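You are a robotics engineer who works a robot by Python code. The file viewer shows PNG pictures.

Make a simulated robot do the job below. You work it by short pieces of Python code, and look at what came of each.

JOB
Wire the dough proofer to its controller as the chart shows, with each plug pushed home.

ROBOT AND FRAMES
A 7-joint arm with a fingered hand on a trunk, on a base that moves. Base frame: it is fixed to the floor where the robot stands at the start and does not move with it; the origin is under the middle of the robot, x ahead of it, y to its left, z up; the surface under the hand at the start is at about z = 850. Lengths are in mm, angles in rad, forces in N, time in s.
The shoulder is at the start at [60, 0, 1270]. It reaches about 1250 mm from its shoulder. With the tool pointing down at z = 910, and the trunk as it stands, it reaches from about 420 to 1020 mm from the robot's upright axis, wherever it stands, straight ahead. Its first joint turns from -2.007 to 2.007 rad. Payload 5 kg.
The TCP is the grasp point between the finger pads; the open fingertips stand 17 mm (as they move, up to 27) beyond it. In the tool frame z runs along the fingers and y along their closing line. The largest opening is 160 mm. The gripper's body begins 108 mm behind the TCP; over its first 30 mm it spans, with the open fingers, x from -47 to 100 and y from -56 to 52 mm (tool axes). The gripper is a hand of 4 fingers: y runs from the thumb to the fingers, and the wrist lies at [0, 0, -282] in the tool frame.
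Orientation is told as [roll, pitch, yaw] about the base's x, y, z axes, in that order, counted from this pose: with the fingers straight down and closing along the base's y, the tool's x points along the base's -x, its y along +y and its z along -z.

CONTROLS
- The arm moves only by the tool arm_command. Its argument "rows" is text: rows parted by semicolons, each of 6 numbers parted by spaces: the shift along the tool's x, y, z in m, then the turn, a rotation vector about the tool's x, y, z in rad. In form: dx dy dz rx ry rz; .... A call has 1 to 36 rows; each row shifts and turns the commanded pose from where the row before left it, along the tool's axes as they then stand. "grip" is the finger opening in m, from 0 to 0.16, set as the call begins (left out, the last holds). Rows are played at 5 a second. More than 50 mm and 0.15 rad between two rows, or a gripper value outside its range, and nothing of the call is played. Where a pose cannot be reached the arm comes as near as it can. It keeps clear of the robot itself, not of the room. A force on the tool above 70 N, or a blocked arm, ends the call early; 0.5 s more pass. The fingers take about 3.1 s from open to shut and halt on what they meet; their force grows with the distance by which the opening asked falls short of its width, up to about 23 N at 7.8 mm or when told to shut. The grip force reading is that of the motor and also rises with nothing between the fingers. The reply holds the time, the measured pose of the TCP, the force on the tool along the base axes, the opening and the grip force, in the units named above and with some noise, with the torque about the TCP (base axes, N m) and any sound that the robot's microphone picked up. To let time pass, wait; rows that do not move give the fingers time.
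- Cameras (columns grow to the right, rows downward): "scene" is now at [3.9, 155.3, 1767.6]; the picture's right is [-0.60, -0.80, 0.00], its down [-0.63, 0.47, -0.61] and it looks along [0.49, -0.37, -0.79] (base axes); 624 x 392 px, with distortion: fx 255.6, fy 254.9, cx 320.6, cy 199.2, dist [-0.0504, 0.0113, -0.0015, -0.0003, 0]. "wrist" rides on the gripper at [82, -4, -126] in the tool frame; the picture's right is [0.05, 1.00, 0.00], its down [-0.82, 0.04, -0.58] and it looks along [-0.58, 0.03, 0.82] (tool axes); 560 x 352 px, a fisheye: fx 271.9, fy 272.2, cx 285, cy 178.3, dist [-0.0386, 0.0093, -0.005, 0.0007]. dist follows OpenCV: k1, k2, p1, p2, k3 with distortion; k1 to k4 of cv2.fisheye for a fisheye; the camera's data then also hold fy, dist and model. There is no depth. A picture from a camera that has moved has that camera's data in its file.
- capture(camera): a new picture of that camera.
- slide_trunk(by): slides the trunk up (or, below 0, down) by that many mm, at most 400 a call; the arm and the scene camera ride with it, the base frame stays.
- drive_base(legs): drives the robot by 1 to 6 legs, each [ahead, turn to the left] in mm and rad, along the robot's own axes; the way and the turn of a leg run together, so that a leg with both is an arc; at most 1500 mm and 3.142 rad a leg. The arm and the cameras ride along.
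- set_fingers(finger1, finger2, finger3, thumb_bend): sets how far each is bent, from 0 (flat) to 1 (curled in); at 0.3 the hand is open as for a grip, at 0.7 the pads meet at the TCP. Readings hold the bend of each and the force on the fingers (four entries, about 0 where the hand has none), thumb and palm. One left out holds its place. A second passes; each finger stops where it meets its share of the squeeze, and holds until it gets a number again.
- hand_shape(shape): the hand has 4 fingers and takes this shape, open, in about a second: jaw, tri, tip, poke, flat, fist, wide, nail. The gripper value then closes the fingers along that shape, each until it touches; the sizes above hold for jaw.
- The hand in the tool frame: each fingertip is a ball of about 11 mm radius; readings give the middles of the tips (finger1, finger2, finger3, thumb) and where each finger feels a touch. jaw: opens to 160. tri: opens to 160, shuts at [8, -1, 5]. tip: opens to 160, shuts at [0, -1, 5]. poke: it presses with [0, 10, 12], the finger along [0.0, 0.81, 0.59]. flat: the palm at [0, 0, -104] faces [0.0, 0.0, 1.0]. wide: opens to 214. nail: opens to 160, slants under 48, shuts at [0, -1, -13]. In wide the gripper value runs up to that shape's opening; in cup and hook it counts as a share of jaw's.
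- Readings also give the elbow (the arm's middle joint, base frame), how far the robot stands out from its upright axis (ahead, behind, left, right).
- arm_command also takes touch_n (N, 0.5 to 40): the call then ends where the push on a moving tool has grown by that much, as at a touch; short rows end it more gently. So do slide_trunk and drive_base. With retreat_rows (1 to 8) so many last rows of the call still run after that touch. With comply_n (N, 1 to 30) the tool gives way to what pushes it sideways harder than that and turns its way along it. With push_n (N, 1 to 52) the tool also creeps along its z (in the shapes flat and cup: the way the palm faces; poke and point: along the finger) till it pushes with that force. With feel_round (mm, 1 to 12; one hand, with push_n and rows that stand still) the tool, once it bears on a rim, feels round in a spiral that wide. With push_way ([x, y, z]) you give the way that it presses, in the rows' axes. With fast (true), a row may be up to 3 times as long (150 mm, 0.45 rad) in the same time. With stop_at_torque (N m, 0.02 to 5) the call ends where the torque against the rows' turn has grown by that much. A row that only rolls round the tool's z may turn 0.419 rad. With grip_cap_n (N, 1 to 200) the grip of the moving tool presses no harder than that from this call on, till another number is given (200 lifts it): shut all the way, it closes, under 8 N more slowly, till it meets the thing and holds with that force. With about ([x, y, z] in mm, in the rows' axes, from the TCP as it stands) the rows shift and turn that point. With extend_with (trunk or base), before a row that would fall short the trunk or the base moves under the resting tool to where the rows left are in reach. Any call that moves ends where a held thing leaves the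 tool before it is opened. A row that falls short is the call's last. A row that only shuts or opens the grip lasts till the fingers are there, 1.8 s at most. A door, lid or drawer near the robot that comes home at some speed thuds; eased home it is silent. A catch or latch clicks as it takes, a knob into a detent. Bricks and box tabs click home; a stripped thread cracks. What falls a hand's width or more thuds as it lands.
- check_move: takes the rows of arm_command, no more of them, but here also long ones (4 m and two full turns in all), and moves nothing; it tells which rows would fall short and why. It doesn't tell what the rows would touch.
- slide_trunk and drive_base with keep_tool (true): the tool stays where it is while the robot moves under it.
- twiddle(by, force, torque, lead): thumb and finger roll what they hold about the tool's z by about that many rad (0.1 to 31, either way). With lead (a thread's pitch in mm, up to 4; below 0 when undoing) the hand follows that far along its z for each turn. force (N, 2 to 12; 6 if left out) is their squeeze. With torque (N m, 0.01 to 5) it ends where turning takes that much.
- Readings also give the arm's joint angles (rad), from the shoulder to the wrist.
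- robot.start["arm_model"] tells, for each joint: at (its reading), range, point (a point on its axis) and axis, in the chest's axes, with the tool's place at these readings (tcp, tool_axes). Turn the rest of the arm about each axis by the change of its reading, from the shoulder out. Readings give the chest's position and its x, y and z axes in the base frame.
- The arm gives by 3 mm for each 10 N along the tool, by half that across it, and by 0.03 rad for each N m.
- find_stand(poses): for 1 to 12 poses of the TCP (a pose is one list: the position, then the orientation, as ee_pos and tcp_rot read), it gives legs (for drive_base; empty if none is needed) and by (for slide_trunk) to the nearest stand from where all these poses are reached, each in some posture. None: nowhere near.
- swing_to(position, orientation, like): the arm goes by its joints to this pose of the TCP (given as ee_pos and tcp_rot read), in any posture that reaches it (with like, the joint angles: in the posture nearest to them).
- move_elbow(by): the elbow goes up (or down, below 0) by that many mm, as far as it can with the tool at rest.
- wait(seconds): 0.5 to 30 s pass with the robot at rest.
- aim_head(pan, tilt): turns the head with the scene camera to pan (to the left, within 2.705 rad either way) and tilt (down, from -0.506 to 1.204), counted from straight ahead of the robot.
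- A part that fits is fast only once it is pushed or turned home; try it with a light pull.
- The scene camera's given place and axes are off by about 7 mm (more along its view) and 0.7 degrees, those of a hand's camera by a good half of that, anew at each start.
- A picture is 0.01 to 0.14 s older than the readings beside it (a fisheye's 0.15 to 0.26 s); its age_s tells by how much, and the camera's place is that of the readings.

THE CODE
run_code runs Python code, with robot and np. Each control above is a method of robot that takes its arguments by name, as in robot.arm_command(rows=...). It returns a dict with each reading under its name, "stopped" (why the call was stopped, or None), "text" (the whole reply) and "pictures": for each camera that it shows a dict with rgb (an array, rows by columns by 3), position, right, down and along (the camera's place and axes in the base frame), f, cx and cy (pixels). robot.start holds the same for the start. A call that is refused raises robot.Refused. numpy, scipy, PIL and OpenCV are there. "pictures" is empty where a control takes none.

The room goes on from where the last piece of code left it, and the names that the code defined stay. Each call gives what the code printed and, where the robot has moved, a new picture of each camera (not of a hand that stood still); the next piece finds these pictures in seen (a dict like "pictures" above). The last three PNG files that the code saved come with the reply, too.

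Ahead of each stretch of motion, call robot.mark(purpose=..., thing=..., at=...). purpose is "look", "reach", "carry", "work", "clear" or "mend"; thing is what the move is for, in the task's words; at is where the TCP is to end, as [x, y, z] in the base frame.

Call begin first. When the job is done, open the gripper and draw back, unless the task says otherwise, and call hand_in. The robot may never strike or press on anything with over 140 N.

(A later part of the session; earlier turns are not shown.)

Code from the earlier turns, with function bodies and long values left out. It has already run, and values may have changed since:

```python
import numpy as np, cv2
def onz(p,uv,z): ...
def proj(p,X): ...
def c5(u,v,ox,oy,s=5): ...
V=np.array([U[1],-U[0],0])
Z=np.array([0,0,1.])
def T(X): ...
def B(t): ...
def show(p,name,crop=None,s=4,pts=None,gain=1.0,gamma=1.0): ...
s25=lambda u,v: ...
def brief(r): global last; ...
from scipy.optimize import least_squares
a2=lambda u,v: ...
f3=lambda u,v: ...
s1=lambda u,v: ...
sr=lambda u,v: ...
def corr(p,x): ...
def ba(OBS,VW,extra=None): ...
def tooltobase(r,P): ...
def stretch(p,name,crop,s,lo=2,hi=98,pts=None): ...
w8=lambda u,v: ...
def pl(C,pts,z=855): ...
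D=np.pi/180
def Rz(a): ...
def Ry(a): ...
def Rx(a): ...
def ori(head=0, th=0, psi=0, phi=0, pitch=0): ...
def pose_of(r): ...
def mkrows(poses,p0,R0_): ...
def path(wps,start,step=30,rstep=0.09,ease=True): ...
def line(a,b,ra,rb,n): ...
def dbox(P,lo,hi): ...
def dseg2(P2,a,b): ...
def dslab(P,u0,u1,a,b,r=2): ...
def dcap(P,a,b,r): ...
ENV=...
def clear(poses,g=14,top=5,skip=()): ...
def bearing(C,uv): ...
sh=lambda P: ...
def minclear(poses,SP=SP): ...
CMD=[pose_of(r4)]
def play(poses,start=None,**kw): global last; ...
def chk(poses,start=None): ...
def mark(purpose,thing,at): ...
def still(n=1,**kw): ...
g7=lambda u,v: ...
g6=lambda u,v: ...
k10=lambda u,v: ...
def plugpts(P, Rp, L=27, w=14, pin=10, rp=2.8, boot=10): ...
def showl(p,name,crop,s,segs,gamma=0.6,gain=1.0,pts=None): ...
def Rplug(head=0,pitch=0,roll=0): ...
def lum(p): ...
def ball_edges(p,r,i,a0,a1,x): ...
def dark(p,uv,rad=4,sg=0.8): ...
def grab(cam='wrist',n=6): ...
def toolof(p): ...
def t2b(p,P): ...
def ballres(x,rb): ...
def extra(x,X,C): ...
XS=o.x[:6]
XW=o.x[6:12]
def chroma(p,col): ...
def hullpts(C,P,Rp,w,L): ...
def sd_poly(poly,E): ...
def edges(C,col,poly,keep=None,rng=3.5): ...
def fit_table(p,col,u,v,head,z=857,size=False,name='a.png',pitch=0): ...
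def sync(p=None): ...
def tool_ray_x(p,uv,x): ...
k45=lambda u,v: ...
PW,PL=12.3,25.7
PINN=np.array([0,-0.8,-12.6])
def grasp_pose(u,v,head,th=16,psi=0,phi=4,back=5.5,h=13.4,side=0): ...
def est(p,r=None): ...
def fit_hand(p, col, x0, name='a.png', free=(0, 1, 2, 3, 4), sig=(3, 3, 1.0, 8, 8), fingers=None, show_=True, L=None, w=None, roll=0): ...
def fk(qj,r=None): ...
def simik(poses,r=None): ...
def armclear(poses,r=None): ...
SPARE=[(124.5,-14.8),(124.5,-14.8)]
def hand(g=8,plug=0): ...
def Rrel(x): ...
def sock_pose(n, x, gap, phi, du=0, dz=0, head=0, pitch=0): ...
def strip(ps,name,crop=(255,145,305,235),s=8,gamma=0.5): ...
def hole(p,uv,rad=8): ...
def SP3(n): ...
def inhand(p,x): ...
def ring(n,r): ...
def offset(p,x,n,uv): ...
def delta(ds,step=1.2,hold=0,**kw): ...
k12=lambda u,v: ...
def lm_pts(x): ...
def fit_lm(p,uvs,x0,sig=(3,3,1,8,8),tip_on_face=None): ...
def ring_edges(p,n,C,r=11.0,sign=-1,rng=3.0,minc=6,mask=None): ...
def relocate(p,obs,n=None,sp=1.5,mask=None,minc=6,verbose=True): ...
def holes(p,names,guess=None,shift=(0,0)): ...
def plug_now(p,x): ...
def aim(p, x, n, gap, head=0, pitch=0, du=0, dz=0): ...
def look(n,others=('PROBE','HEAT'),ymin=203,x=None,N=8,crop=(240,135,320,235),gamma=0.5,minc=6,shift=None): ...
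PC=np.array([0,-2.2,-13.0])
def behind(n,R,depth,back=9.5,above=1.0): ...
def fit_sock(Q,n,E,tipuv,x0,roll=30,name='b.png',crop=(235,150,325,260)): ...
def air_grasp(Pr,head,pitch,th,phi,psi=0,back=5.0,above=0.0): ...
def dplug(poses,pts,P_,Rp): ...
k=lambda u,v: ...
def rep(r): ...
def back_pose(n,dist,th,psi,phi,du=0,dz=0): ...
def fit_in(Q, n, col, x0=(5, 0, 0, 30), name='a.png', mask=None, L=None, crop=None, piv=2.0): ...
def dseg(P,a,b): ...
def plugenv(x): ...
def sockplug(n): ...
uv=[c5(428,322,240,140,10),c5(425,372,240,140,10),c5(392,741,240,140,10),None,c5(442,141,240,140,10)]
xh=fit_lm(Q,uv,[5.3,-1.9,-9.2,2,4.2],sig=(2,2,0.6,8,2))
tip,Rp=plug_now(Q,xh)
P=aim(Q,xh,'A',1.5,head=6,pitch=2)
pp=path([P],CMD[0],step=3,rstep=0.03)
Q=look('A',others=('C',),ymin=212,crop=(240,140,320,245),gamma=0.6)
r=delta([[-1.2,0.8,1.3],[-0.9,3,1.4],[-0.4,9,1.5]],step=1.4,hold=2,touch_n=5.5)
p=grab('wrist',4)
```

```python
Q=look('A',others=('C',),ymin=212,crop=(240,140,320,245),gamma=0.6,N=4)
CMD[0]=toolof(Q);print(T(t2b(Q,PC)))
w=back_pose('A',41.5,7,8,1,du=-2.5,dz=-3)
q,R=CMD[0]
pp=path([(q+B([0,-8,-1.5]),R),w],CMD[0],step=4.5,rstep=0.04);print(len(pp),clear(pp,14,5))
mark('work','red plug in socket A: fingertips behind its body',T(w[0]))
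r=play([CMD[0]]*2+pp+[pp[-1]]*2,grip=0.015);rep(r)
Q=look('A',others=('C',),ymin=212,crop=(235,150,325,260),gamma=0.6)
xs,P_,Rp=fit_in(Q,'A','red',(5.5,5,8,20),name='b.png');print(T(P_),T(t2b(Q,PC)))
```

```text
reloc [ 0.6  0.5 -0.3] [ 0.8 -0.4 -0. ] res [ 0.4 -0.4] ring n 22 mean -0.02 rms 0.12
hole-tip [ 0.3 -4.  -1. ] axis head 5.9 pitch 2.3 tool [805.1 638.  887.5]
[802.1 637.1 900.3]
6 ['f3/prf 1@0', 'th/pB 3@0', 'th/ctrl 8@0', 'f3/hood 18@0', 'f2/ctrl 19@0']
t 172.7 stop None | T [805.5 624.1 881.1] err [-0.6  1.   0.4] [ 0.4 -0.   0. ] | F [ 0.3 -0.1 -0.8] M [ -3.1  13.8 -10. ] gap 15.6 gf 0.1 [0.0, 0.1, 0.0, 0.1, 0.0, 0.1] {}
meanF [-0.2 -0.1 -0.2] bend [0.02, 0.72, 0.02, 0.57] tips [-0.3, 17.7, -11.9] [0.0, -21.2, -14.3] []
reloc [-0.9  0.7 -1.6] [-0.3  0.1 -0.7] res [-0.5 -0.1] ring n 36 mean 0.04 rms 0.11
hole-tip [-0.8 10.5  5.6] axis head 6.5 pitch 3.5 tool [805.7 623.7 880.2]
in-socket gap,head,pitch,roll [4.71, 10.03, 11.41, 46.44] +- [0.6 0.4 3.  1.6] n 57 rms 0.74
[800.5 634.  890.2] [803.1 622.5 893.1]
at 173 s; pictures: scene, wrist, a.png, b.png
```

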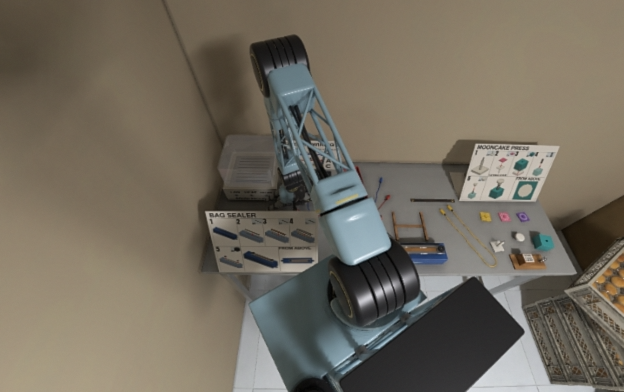

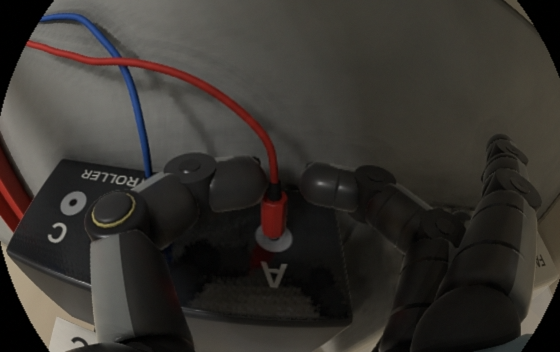

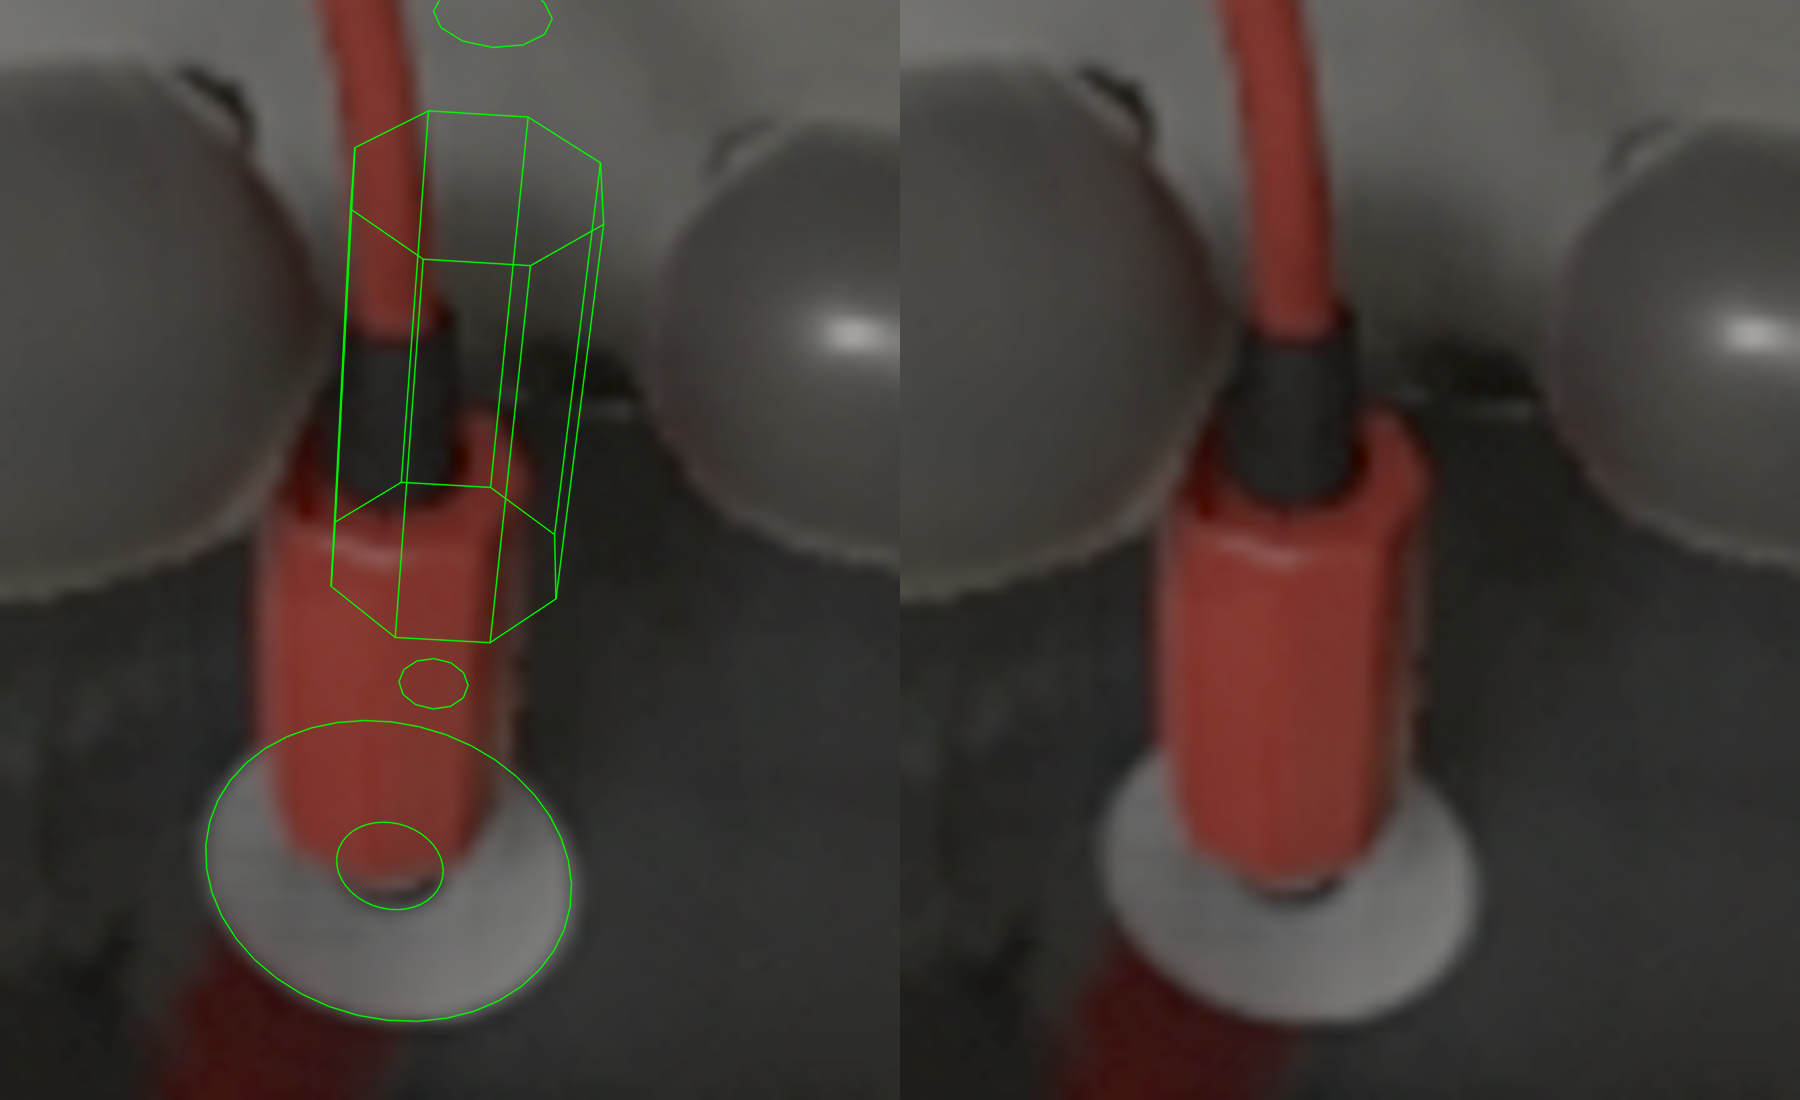

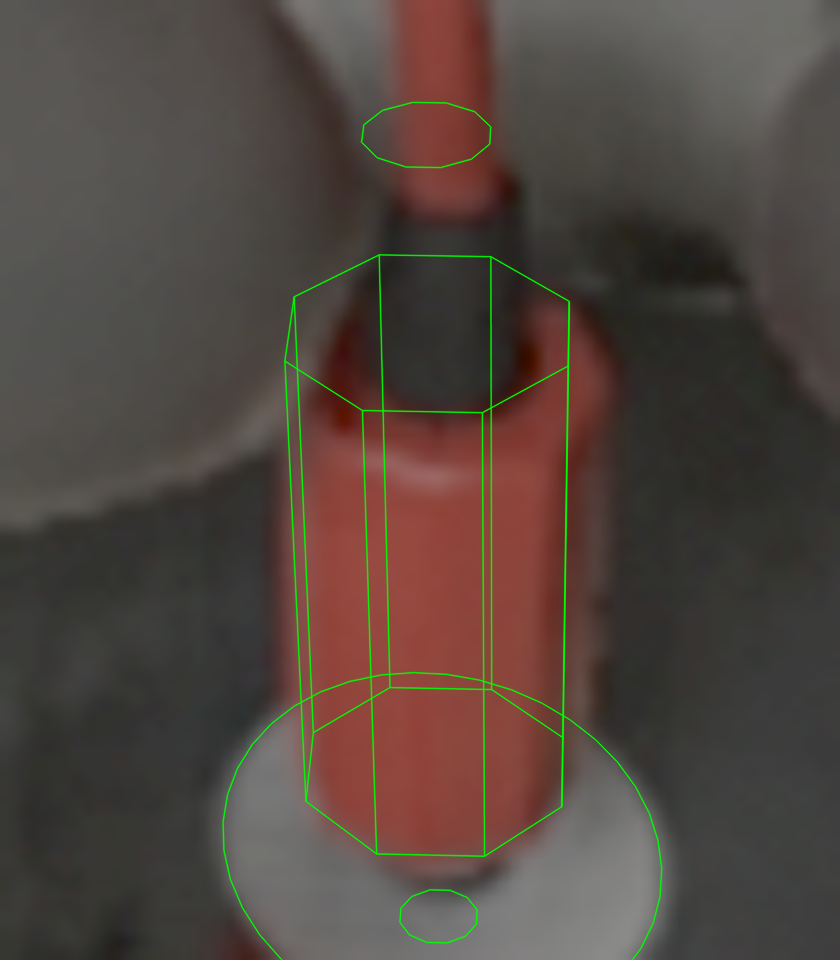

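```python
def fit_in_lm(Q,n,uvs,x0=(5.5,5,6),name='b.png',piv=2.0,crop=(235,150,325,260)):
    C=corr(Q,XW);R=toolof(Q)[1];x0=np.array(x0,float);idx=[i for i,u_ in enumerate(uvs) if u_ is not None];ob=np.array([uvs[i] for i in idx])
    def pose(x):
        a=Rplug(x[1],x[2])[:,0];up=-R[:,2]-(-R[:,2]@a)*a;up/=np.linalg.norm(up);Rp=np.c_[a,np.cross(up,a),up]
        return SP3(n)+piv*V-(piv+x[0]+PL)*a,Rp
    L=np.array([[0,0,3.6],[0.4,0,PW/2],[PL,0,PW/2+0.2],[-10,0,2.4]])
    def res(x):
        P_,Rp=pose(x);return np.r_[((proj(C,L[idx]@Rp.T+P_)-ob)/0.6).ravel(),(x-x0)/np.array([3,15,15])]
    o=least_squares(res,x0);P_,Rp=pose(o.x);print('gap,head,pitch',o.x.round(2).tolist(),'+-',np.sqrt(np.diag(np.linalg.inv(o.jac.T@o.jac))),'res',o.fun[:-3]*0.6)
    showl(C,name,np.array(crop),10,plugpts(P_,Rp,L=PL,w=PW,rp=2.0)+[ring(n,11)],gamma=0.6);return o.x,P_,Rp
uv=[c5(392,508,235,150,10),c5(387,556,235,150,10),c5(385,885,235,150,10),c5(397,340,235,150,10)]
xs,P_,Rp=fit_in_lm(Q,'A',uv);print('rear',T(P_),'boot 8.5',T(P_-8.5*Rp[:,0]),'PC',T(t2b(Q,PC)))
```

```text
gap,head,pitch [5.37, 8.43, 5.35] +- [0.9 0.3 1.5] res [-0.1  0.4  0.3 -0.4 -0.2 -0.1 -0.1  0.1]
rear [801.2 632.7 893.5] boot 8.5 [799.9 624.4 892.7] PC [803.1 622.5 893.1]
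at 173 s; pictures: b.png
```

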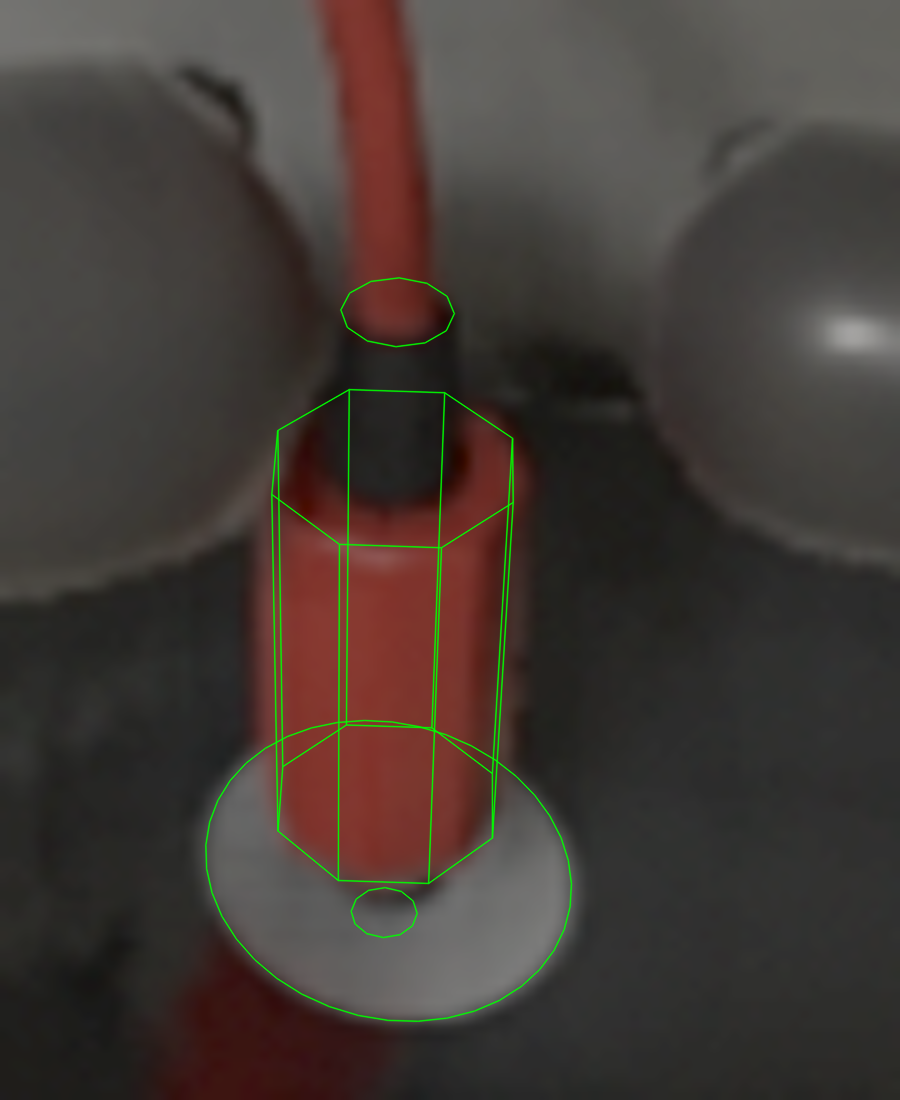

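```python
CMD[0]=toolof(Q)
r=delta([[0.3,0.6,0]],hold=4,grip=0.0,grip_cap_n=200);rep(r)
mark('work','red plug home into socket A',T(CMD[0][0])+[3.5,11,3.4])
r=delta([[2.8,2,2.7],[3.5,5,3.4],[3.5,11.5,3.4]],step=1.7,hold=3,touch_n=22);rep(r)
p=grab('wrist',4);show(p,'w.png',(235,150,325,260),9,gamma=0.6)
```

```text
t 174.8 stop None | T [805.7 623.8 881.2] err [-0.3 -0.5  1. ] [0.1 0.  0.1] | F [-0.7  0.7 -0.9] M [-22.2   2.2 -20. ] gap 0.6 gf 23.3 [0.0, 17.0, 0.0, 0.0, 17.8, 0.1] {'touch': [None, [-1.1, -0.1, -12.9], None, [-1.6, -4.9, -14.0]]}
meanF [-0.6 -0.5 -0.2] bend [0.21, 0.76, 0.15, 0.87] tips [0.1, 8.0, -13.0] [-0.2, -14.4, -14.8] []
t 177.4 stop None | T [807.7 629.8 882.4] err [-1.7 -6.  -1.2] [0.1 0.  0.1] | F [ -2.  -12.3  -1.4] M [-94.3   0.5 -70. ] gap 0.5 gf 23.2 [0.1, 17.9, 0.0, 0.0, 20.2, 0.1] {'touch': [None, [0.1, 1.2, -13.1], None, [-2.4, -6.2, -12.9]]}
meanF [ -2.4 -11.4  -0.7] bend [0.23, 0.75, 0.15, 0.87] tips [0.1, 8.0, -13.0] [-0.2, -14.4, -14.8] ['heard: snap']
at 177 s; pictures: scene, wrist, w.png
```

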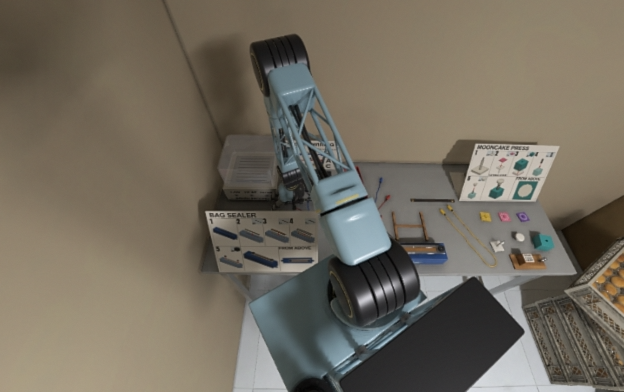

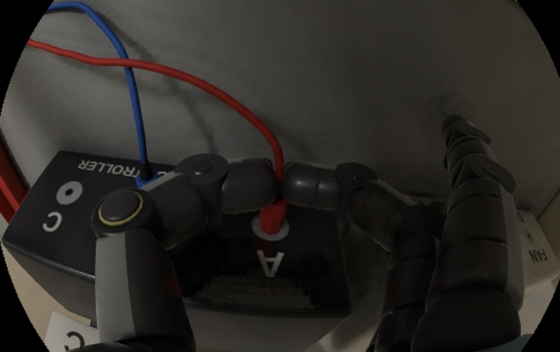

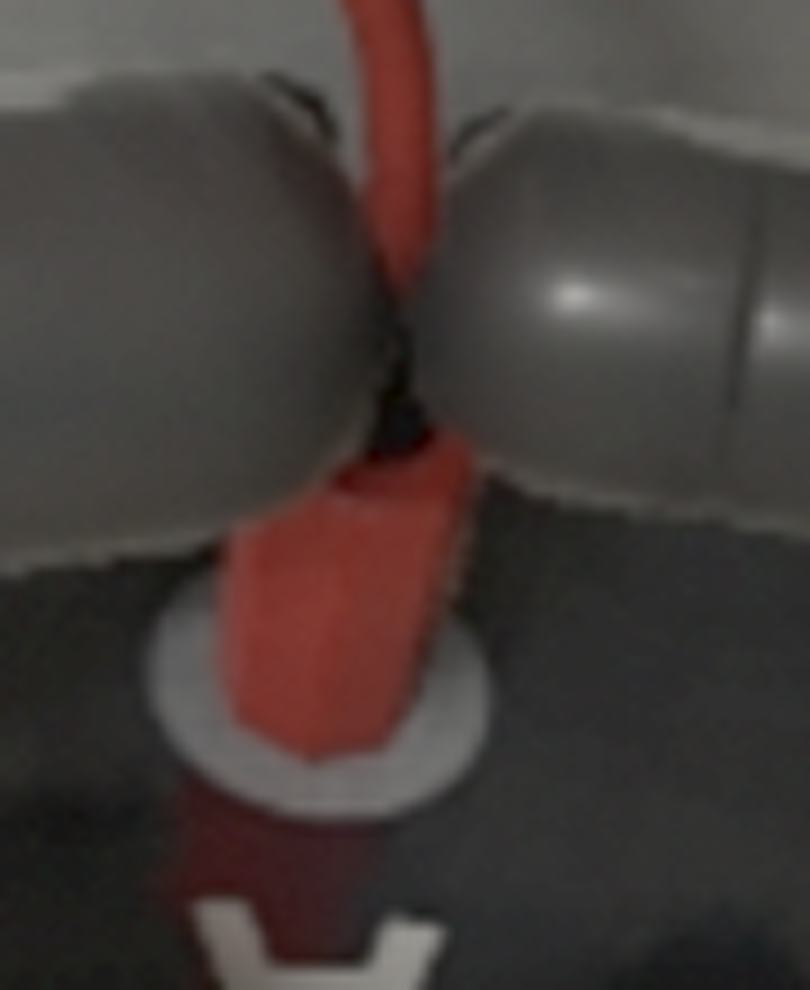

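```python
r=delta([[-0.8,-7.6,0]],step=2.0,hold=3);rep(r)
p=grab('wrist',4);show(p,'w.png',(235,150,325,260),7,gamma=0.6)
ps=grab('scene',8); show(ps,'s.png',(330,150,470,270),9,gamma=0.8)
S=corr(ps,XS)
print(T(onz(S,np.array((380.5,181.)),857)),T(onz(S,np.array((387.5,198.)),857)))
```

```text
t 178.9 stop None | T [808.2 629.5 883.4] err [-0.4  1.3 -0.2] [0.1 0.  0.1] | F [-0.2  2.1  0.2] M [ 43.6  31.6 -30. ] gap 0.0 gf 23.0 [0.0, 16.2, 0.0, 0.0, 18.1, 0.0] {'touch': [None, [-0.2, 0.9, -12.5], None, [-1.8, -4.8, -13.3]]}
meanF [-1.5  1.7 -0.4] bend [0.23, 0.75, 0.15, 0.87] tips [0.1, 8.0, -13.0] [-0.2, -14.4, -14.8] []
[353.7 793.4 857. ] [330.7 685.2 857. ]
at 179 s; pictures: scene, wrist, w.png, s.png
```

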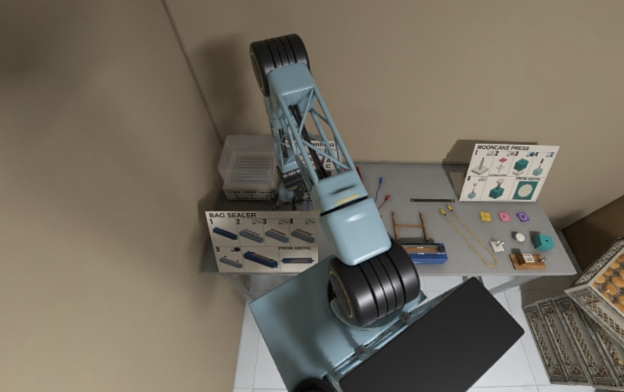

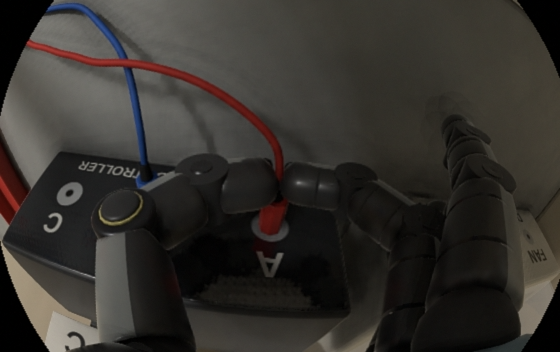

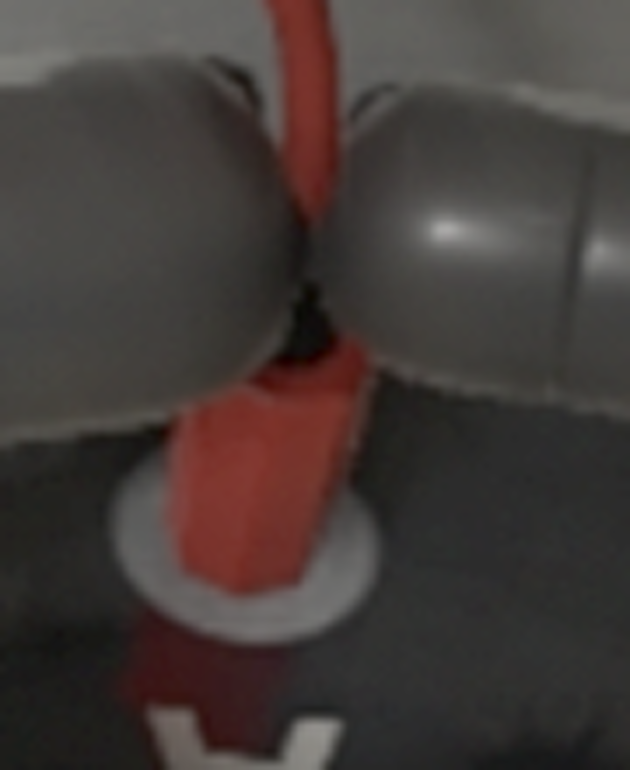

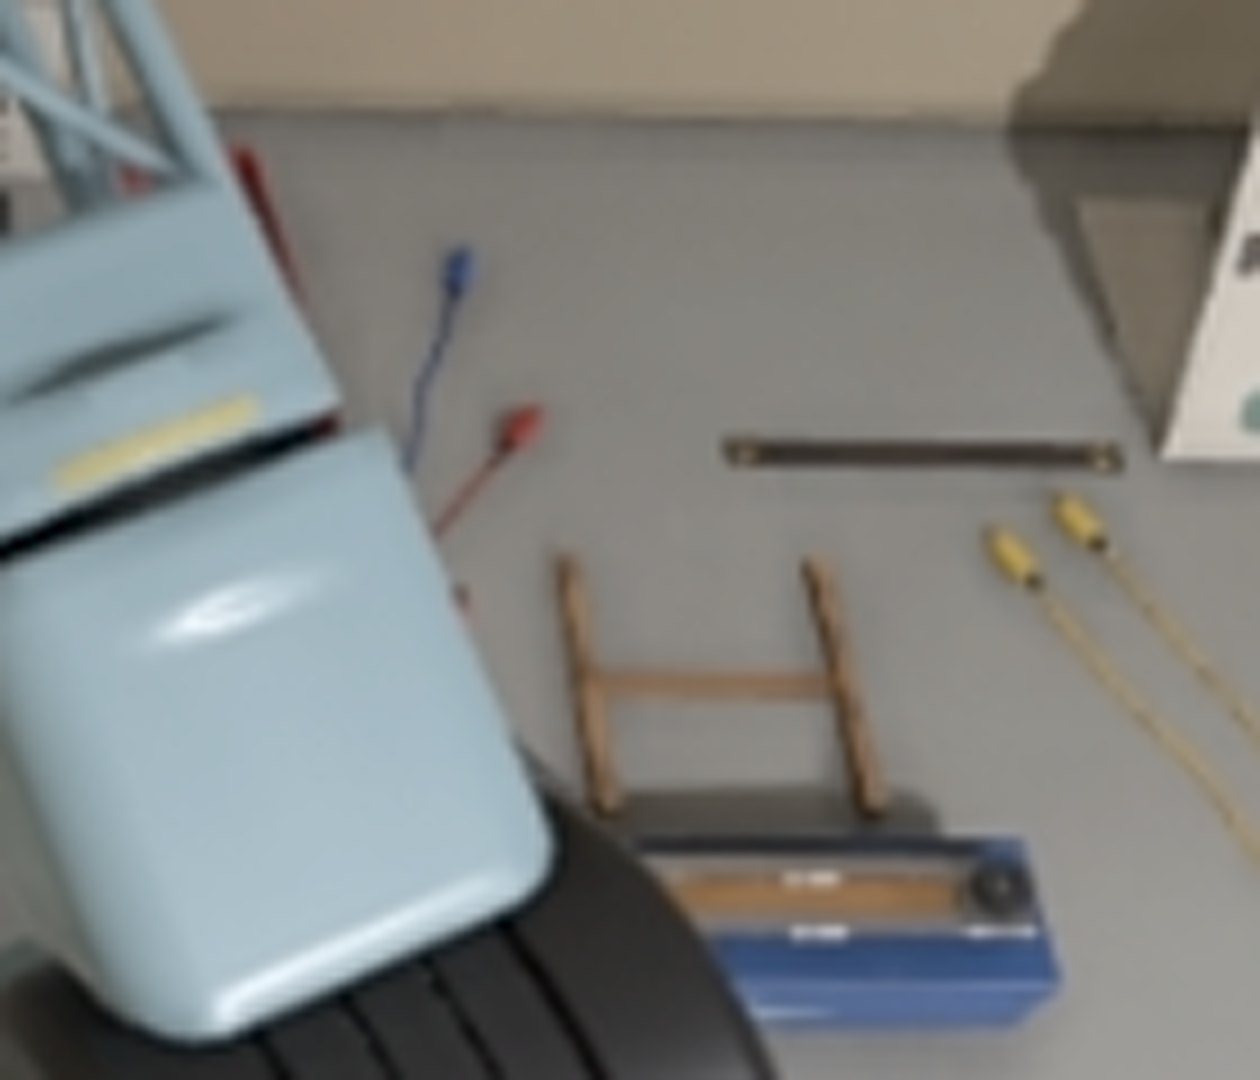

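```python
SPARE[:]=[(124,-14),(124,-14)];ENV['pA']=sockplug('A')
q0,R0_=CMD[0]
g=grasp_pose(356,788,-12,th=6,psi=0,phi=10,back=9,h=18)
hov=(g[0]+60*Z,g[1])
w1=(q0+1.0*V,R0_)
w2=(q0+B([0,-5,30]),R0_)
w3=(B([700,600,965]),ori(0,8,0,5))
w4=(B([500,670,965]),ori(-8,7,0,8))
pp=path([w2,w3,w4,hov],w1,step=34,rstep=0.09)
print(len(pp),clear([w1]+pp,15,7));print(armclear(pp))
mark('clear','red plug in socket A',T(w2[0]))
r=play([w1]*3+pp[:2],grip=0.016)
mark('reach','second blue plug',T(g[0]))
r=play(pp[2:]+[pp[-1]]*2,grip=0.02);rep(r)
p=grab('wrist',8);show(p,'w.png',None,3,gamma=0.7)
ps=grab('scene',8); show(ps,'s.png',(200,130,460,290),6,gamma=0.8)
```

```text
19 ['th/pA 3@0', 'f2/pA 5@0', 'th/pB 6@0', 'f3/prf 11@0', 'th/ctrl 16@0', 'f3/ctrl 26@0', 'f2/ctrl 27@0']
([('lever', (89, 7)), ('card', (91, 0)), ('hood', (93, 0))], [1.21, 1.22, 0.36, 1.55, -0.39, 0.37, -1.52], array([ 305. ,  504.9, 1579.2]))
t 180.4 stop None | T [809.8 622.1 918.1] err [ 1.4 -0.3  1.8] [ 0.1 -0.1  0.3] | F [ 0.3 -0.6 -0.2] M [ 25.4 -16.    0. ] gap 17.1 gf 0.1 [0.0, 0.1, 0.0, 0.0, 0.0, 0.1] {}
t 184.4 stop None | T [356.2 799.2 918. ] err [-0.8  1.2  1.4] [0.2 0.1 0.6] | F [-0.1 -0.5 -0.9] M [5.3 8.5 0. ] gap 19.0 gf 0.1 [0.0, 0.0, 0.1, 0.1, 0.1, 0.0] {}
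meanF [ 0.   0.8 -0.6] bend [0.01, 0.7, 0.02, 0.56] tips [0.0, 20.2, -11.9] [-0.3, -22.5, -14.5] []
at 184 s; pictures: scene, wrist, w.png, s.png
```

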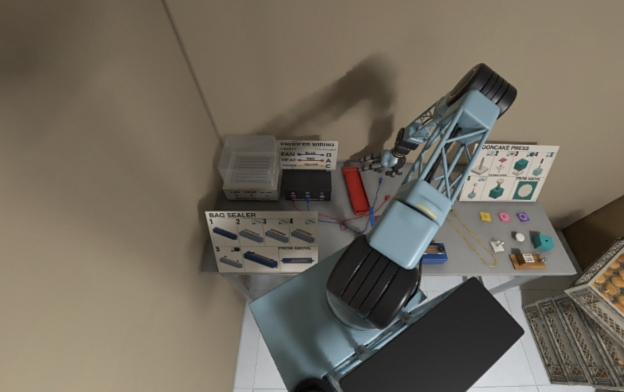

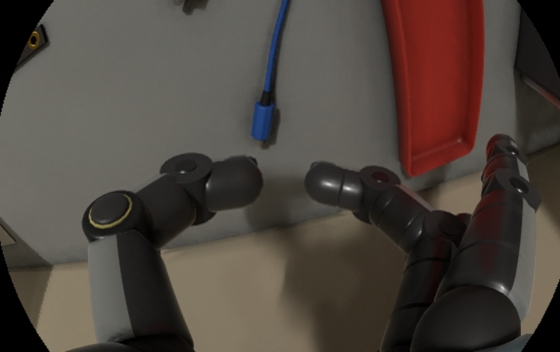

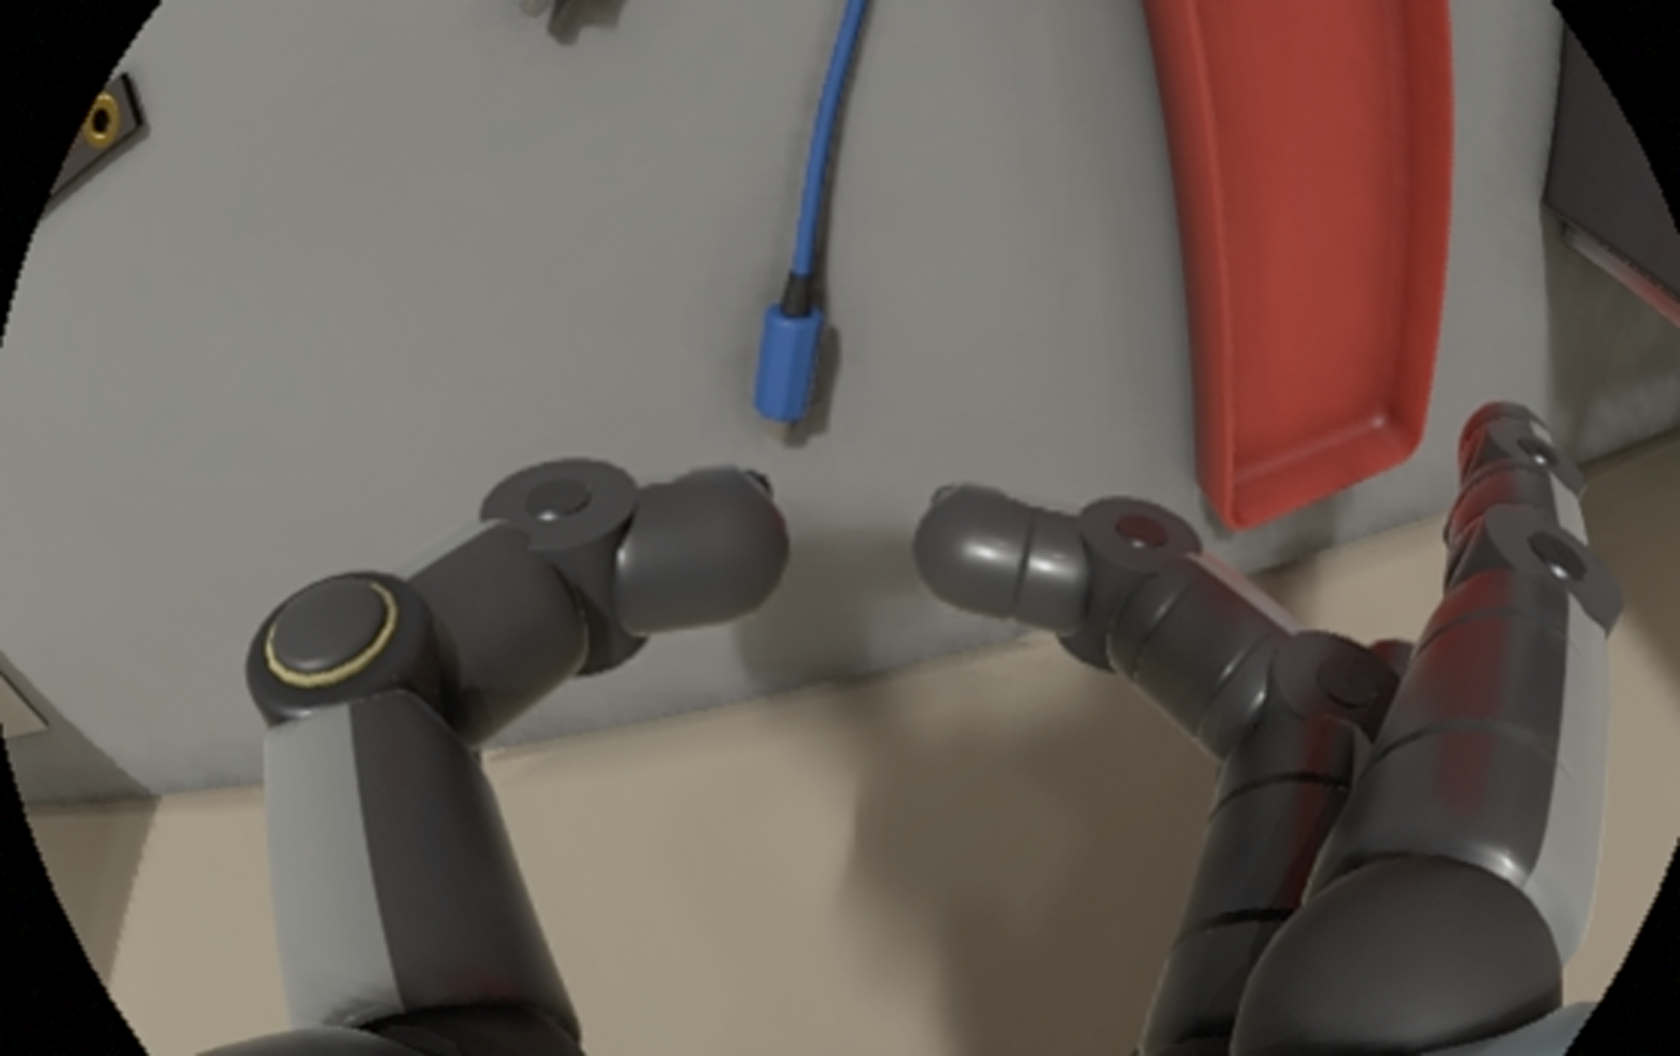

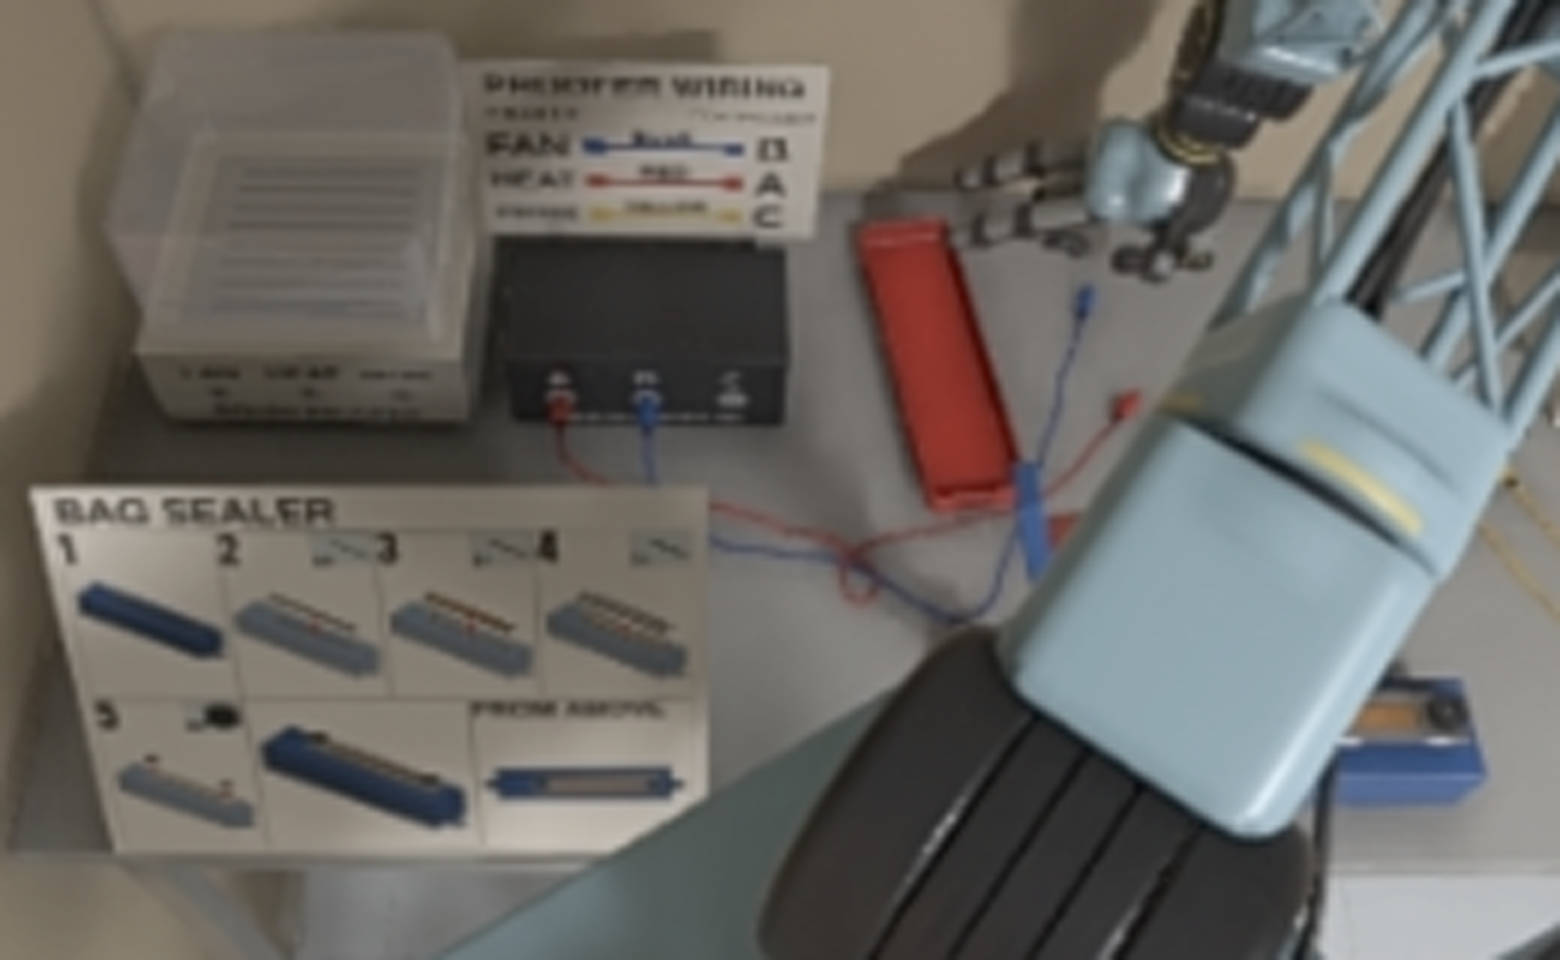

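```python
C=corr(p,XW)
c=T(onz(C,np.array((264,104.)),857));xb2=fit_table(p,'blue',c[0],c[1],-14,name='a.png')
rim=[T(onz(C,np.array(uv,float)/3,877)) for uv in ((1180,5),(1205,150),(1228,350),(1240,528),(1420,450),(1448,150))];print(np.round(rim,1))
bot=[T(onz(C,np.array(uv,float)/3,851)) for uv in ((1145,5),(1185,250),(1200,470))];print(np.round(bot,1))
print('red1 tip',T(onz(C,np.array((178,3.)),857)))
a,b=rim[0],rim[3]
def trayenv(P):
    d=(b-a)[:2]/np.linalg.norm((b-a)[:2]);n=np.array([d[1],-d[0]]);s=(P[:,:2]-b[:2])@d;t=(P[:,:2]-b[:2])@n
    return dbox(np.c_[t,s,P[:,2]],(0,-290,850),(74,0,877))
ENV['tray']=trayenv
f=T(Rplug(xb2[2])[:,0]);l=T(Rplug(xb2[2])[:,1])
for phi in (8,10,12):
    print(phi,clear([grasp_pose(xb2[0],xb2[1],xb2[2],6,0,phi,9,17.5)],16,5))
for s,bk,dh in ((35,0,0),(45,0,0),(40,0,-10),(30,-5,-15)):
    c=xb2[:2]-s*l[:2]-bk*f[:2]
    print(s,bk,dh,clear([grasp_pose(c[0],c[1],xb2[2]+dh,8,-2,2.5,4.5,12)],19,6))
show(robot.start['pictures']['scene'],'s.png',None,2)
```

```text
fit [354.61, 790.24, -18.37, 12.29, 25.7] n 60 rms 0.45
[[442.5 723.5 877. ]
 [448.7 756.8 877. ]
 [459.9 810.8 877. ]
 [475.9 877.2 877. ]
 [552.6 863.6 877. ]
 [532.1 756.5 877. ]]
[[448.4 726.8 851. ]
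 [460.4 794.1 851. ]
 [474.4 874.  851. ]]
red1 tip [316.7 706.4 857. ]
8 ['f1/tray -4@0', 'th/table 4@0', 'f3/tray 8@0', 'f2/table 8@0', 'f1/table 22@0']
10 ['f1/tray 0@0', 'th/table 3@0', 'f2/table 9@0', 'f3/tray 12@0', 'f1/table 26@0']
12 ['th/table 1@0', 'f1/tray 5@0', 'f2/table 10@0', 'f3/tray 15@0', 'f1/table 31@0']
35 0 0 ['f1/tray -0@0', 'th/table 0@0', 'f2/table 1@0', 'f1/table 4@0', 'f3/table 12@0', 'f3/tray 32@0']
45 0 0 ['th/table 0@0', 'f2/table 1@0', 'f1/table 4@0', 'f1/tray 9@0', 'f3/table 12@0', 'f3/tray 41@0']
40 0 -10 ['th/table 0@0', 'f2/table 1@0', 'f1/table 4@0', 'f3/table 12@0', 'f1/tray 14@0', 'f3/wallB 49@0']
30 -5 -15 ['th/table 0@0', 'f2/table 1@0', 'f1/table 4@0', 'f3/table 12@0', 'f1/tray 14@0', 'f3/wallB 34@0']
at 184 s; pictures: a.png, s.png
```

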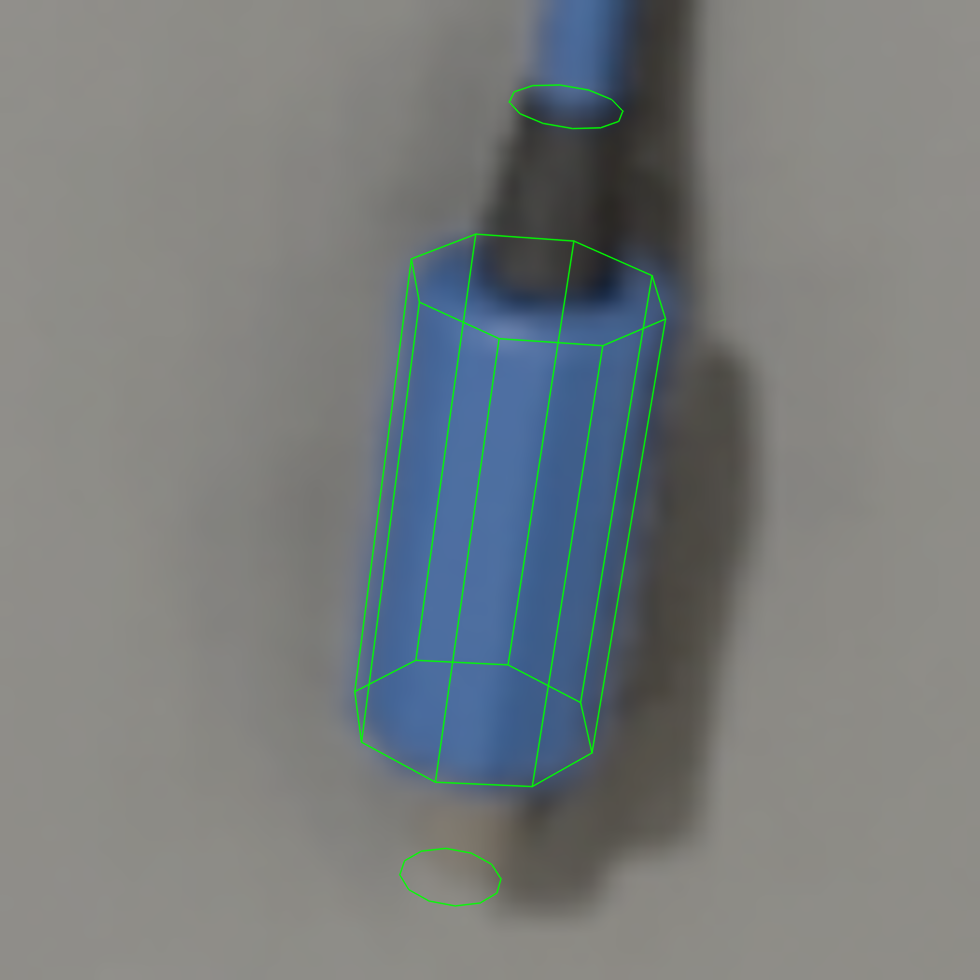

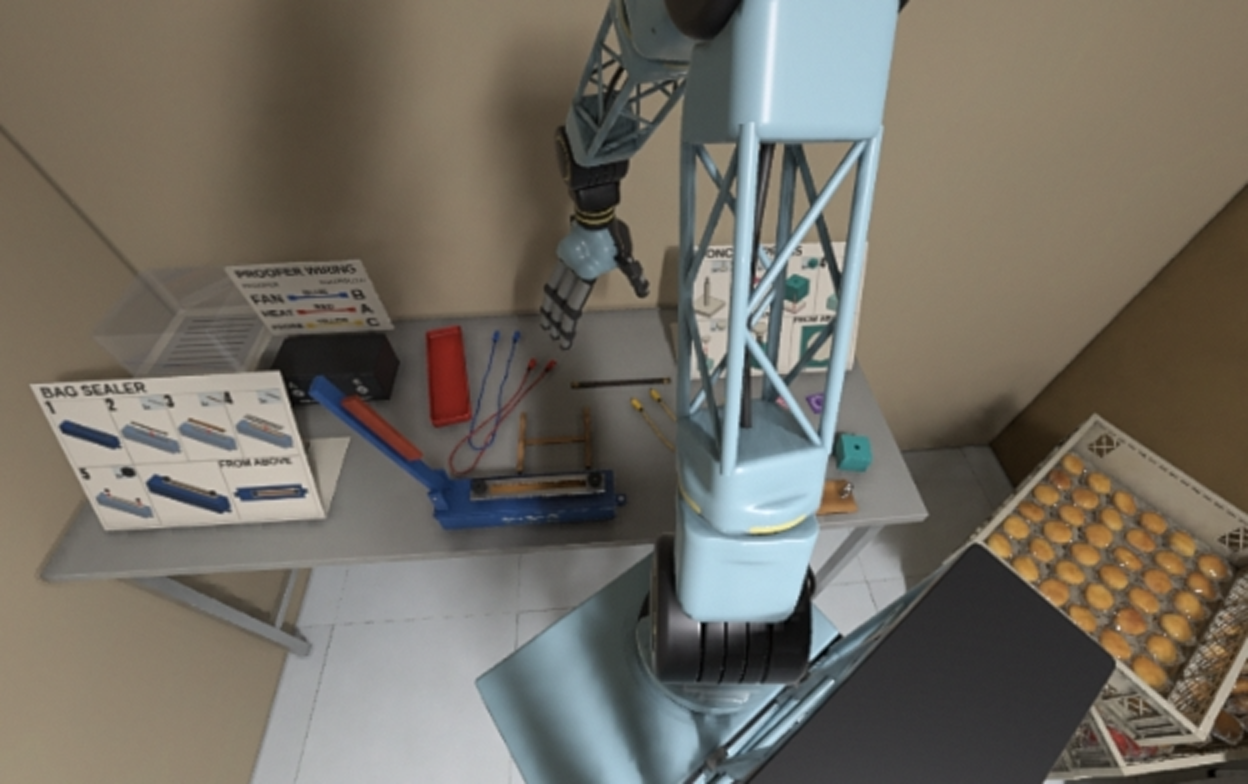

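```python
CMD[0]=toolof(p)
g1=grasp_pose(xb2[0],xb2[1],xb2[2],4,0,11.5,10,18)
e0=grasp_pose(*(xb2[:2]-30*l[:2]),xb2[2]-6,5,0,10,10,17.5)
e1=grasp_pose(*(xb2[:2]-40*l[:2]),xb2[2]-9,7,0,4,10,16.5)
pd=path([e0,e1],g1,step=8,rstep=0.04);print(len(pd),clear([g1]+pd,12,5))
mark('reach','second blue plug',T(g1[0]))
pp=path([(g1[0]+22*Z,g1[1]),(g1[0]+6*Z,g1[1])],CMD[0],step=16,rstep=0.06)
r=play(pp+path([g1],pp[-1],step=3,ease=False)+[g1]*2,touch_n=2.5);rep(r)
p=grab('wrist',6);x=fit_table(p,'blue',xb2[0],xb2[1],xb2[2],name='a.png');show(p,'w.png',(180,100,560,280),4,gamma=0.7)
print(T(t2b(p,PINN)),T(g1[0]+g1[1]@PINN))
```

```text
10 ['th/table 3@0', 'f1/tray 3@3', 'f2/table 6@10', 'f1/table 12@10', 'f3/tray 14@0']
t 187.6 stop None | T [354.1 802.3 856.3] err [-0.4  1.1 -0.3] [-0.1 -0.2  0. ] | F [-0.7 -0.2 -0.7] M [ 8.5 -5.3  0. ] gap 19.0 gf 0.1 [0.1, 0.0, 0.0, 0.0, 0.1, 0.0] {}
meanF [-0.1  0.5 -0. ] bend [0.01, 0.7, 0.02, 0.56] tips [0.0, 20.2, -11.9] [-0.3, -22.5, -14.5] []
fit [353.98, 789.83, -17.98, 12.29, 25.7] n 75 rms 0.57
[351.9 799.5 868.6] [351.6 799.3 868.8]
at 188 s; pictures: scene, wrist, a.png, w.png
```

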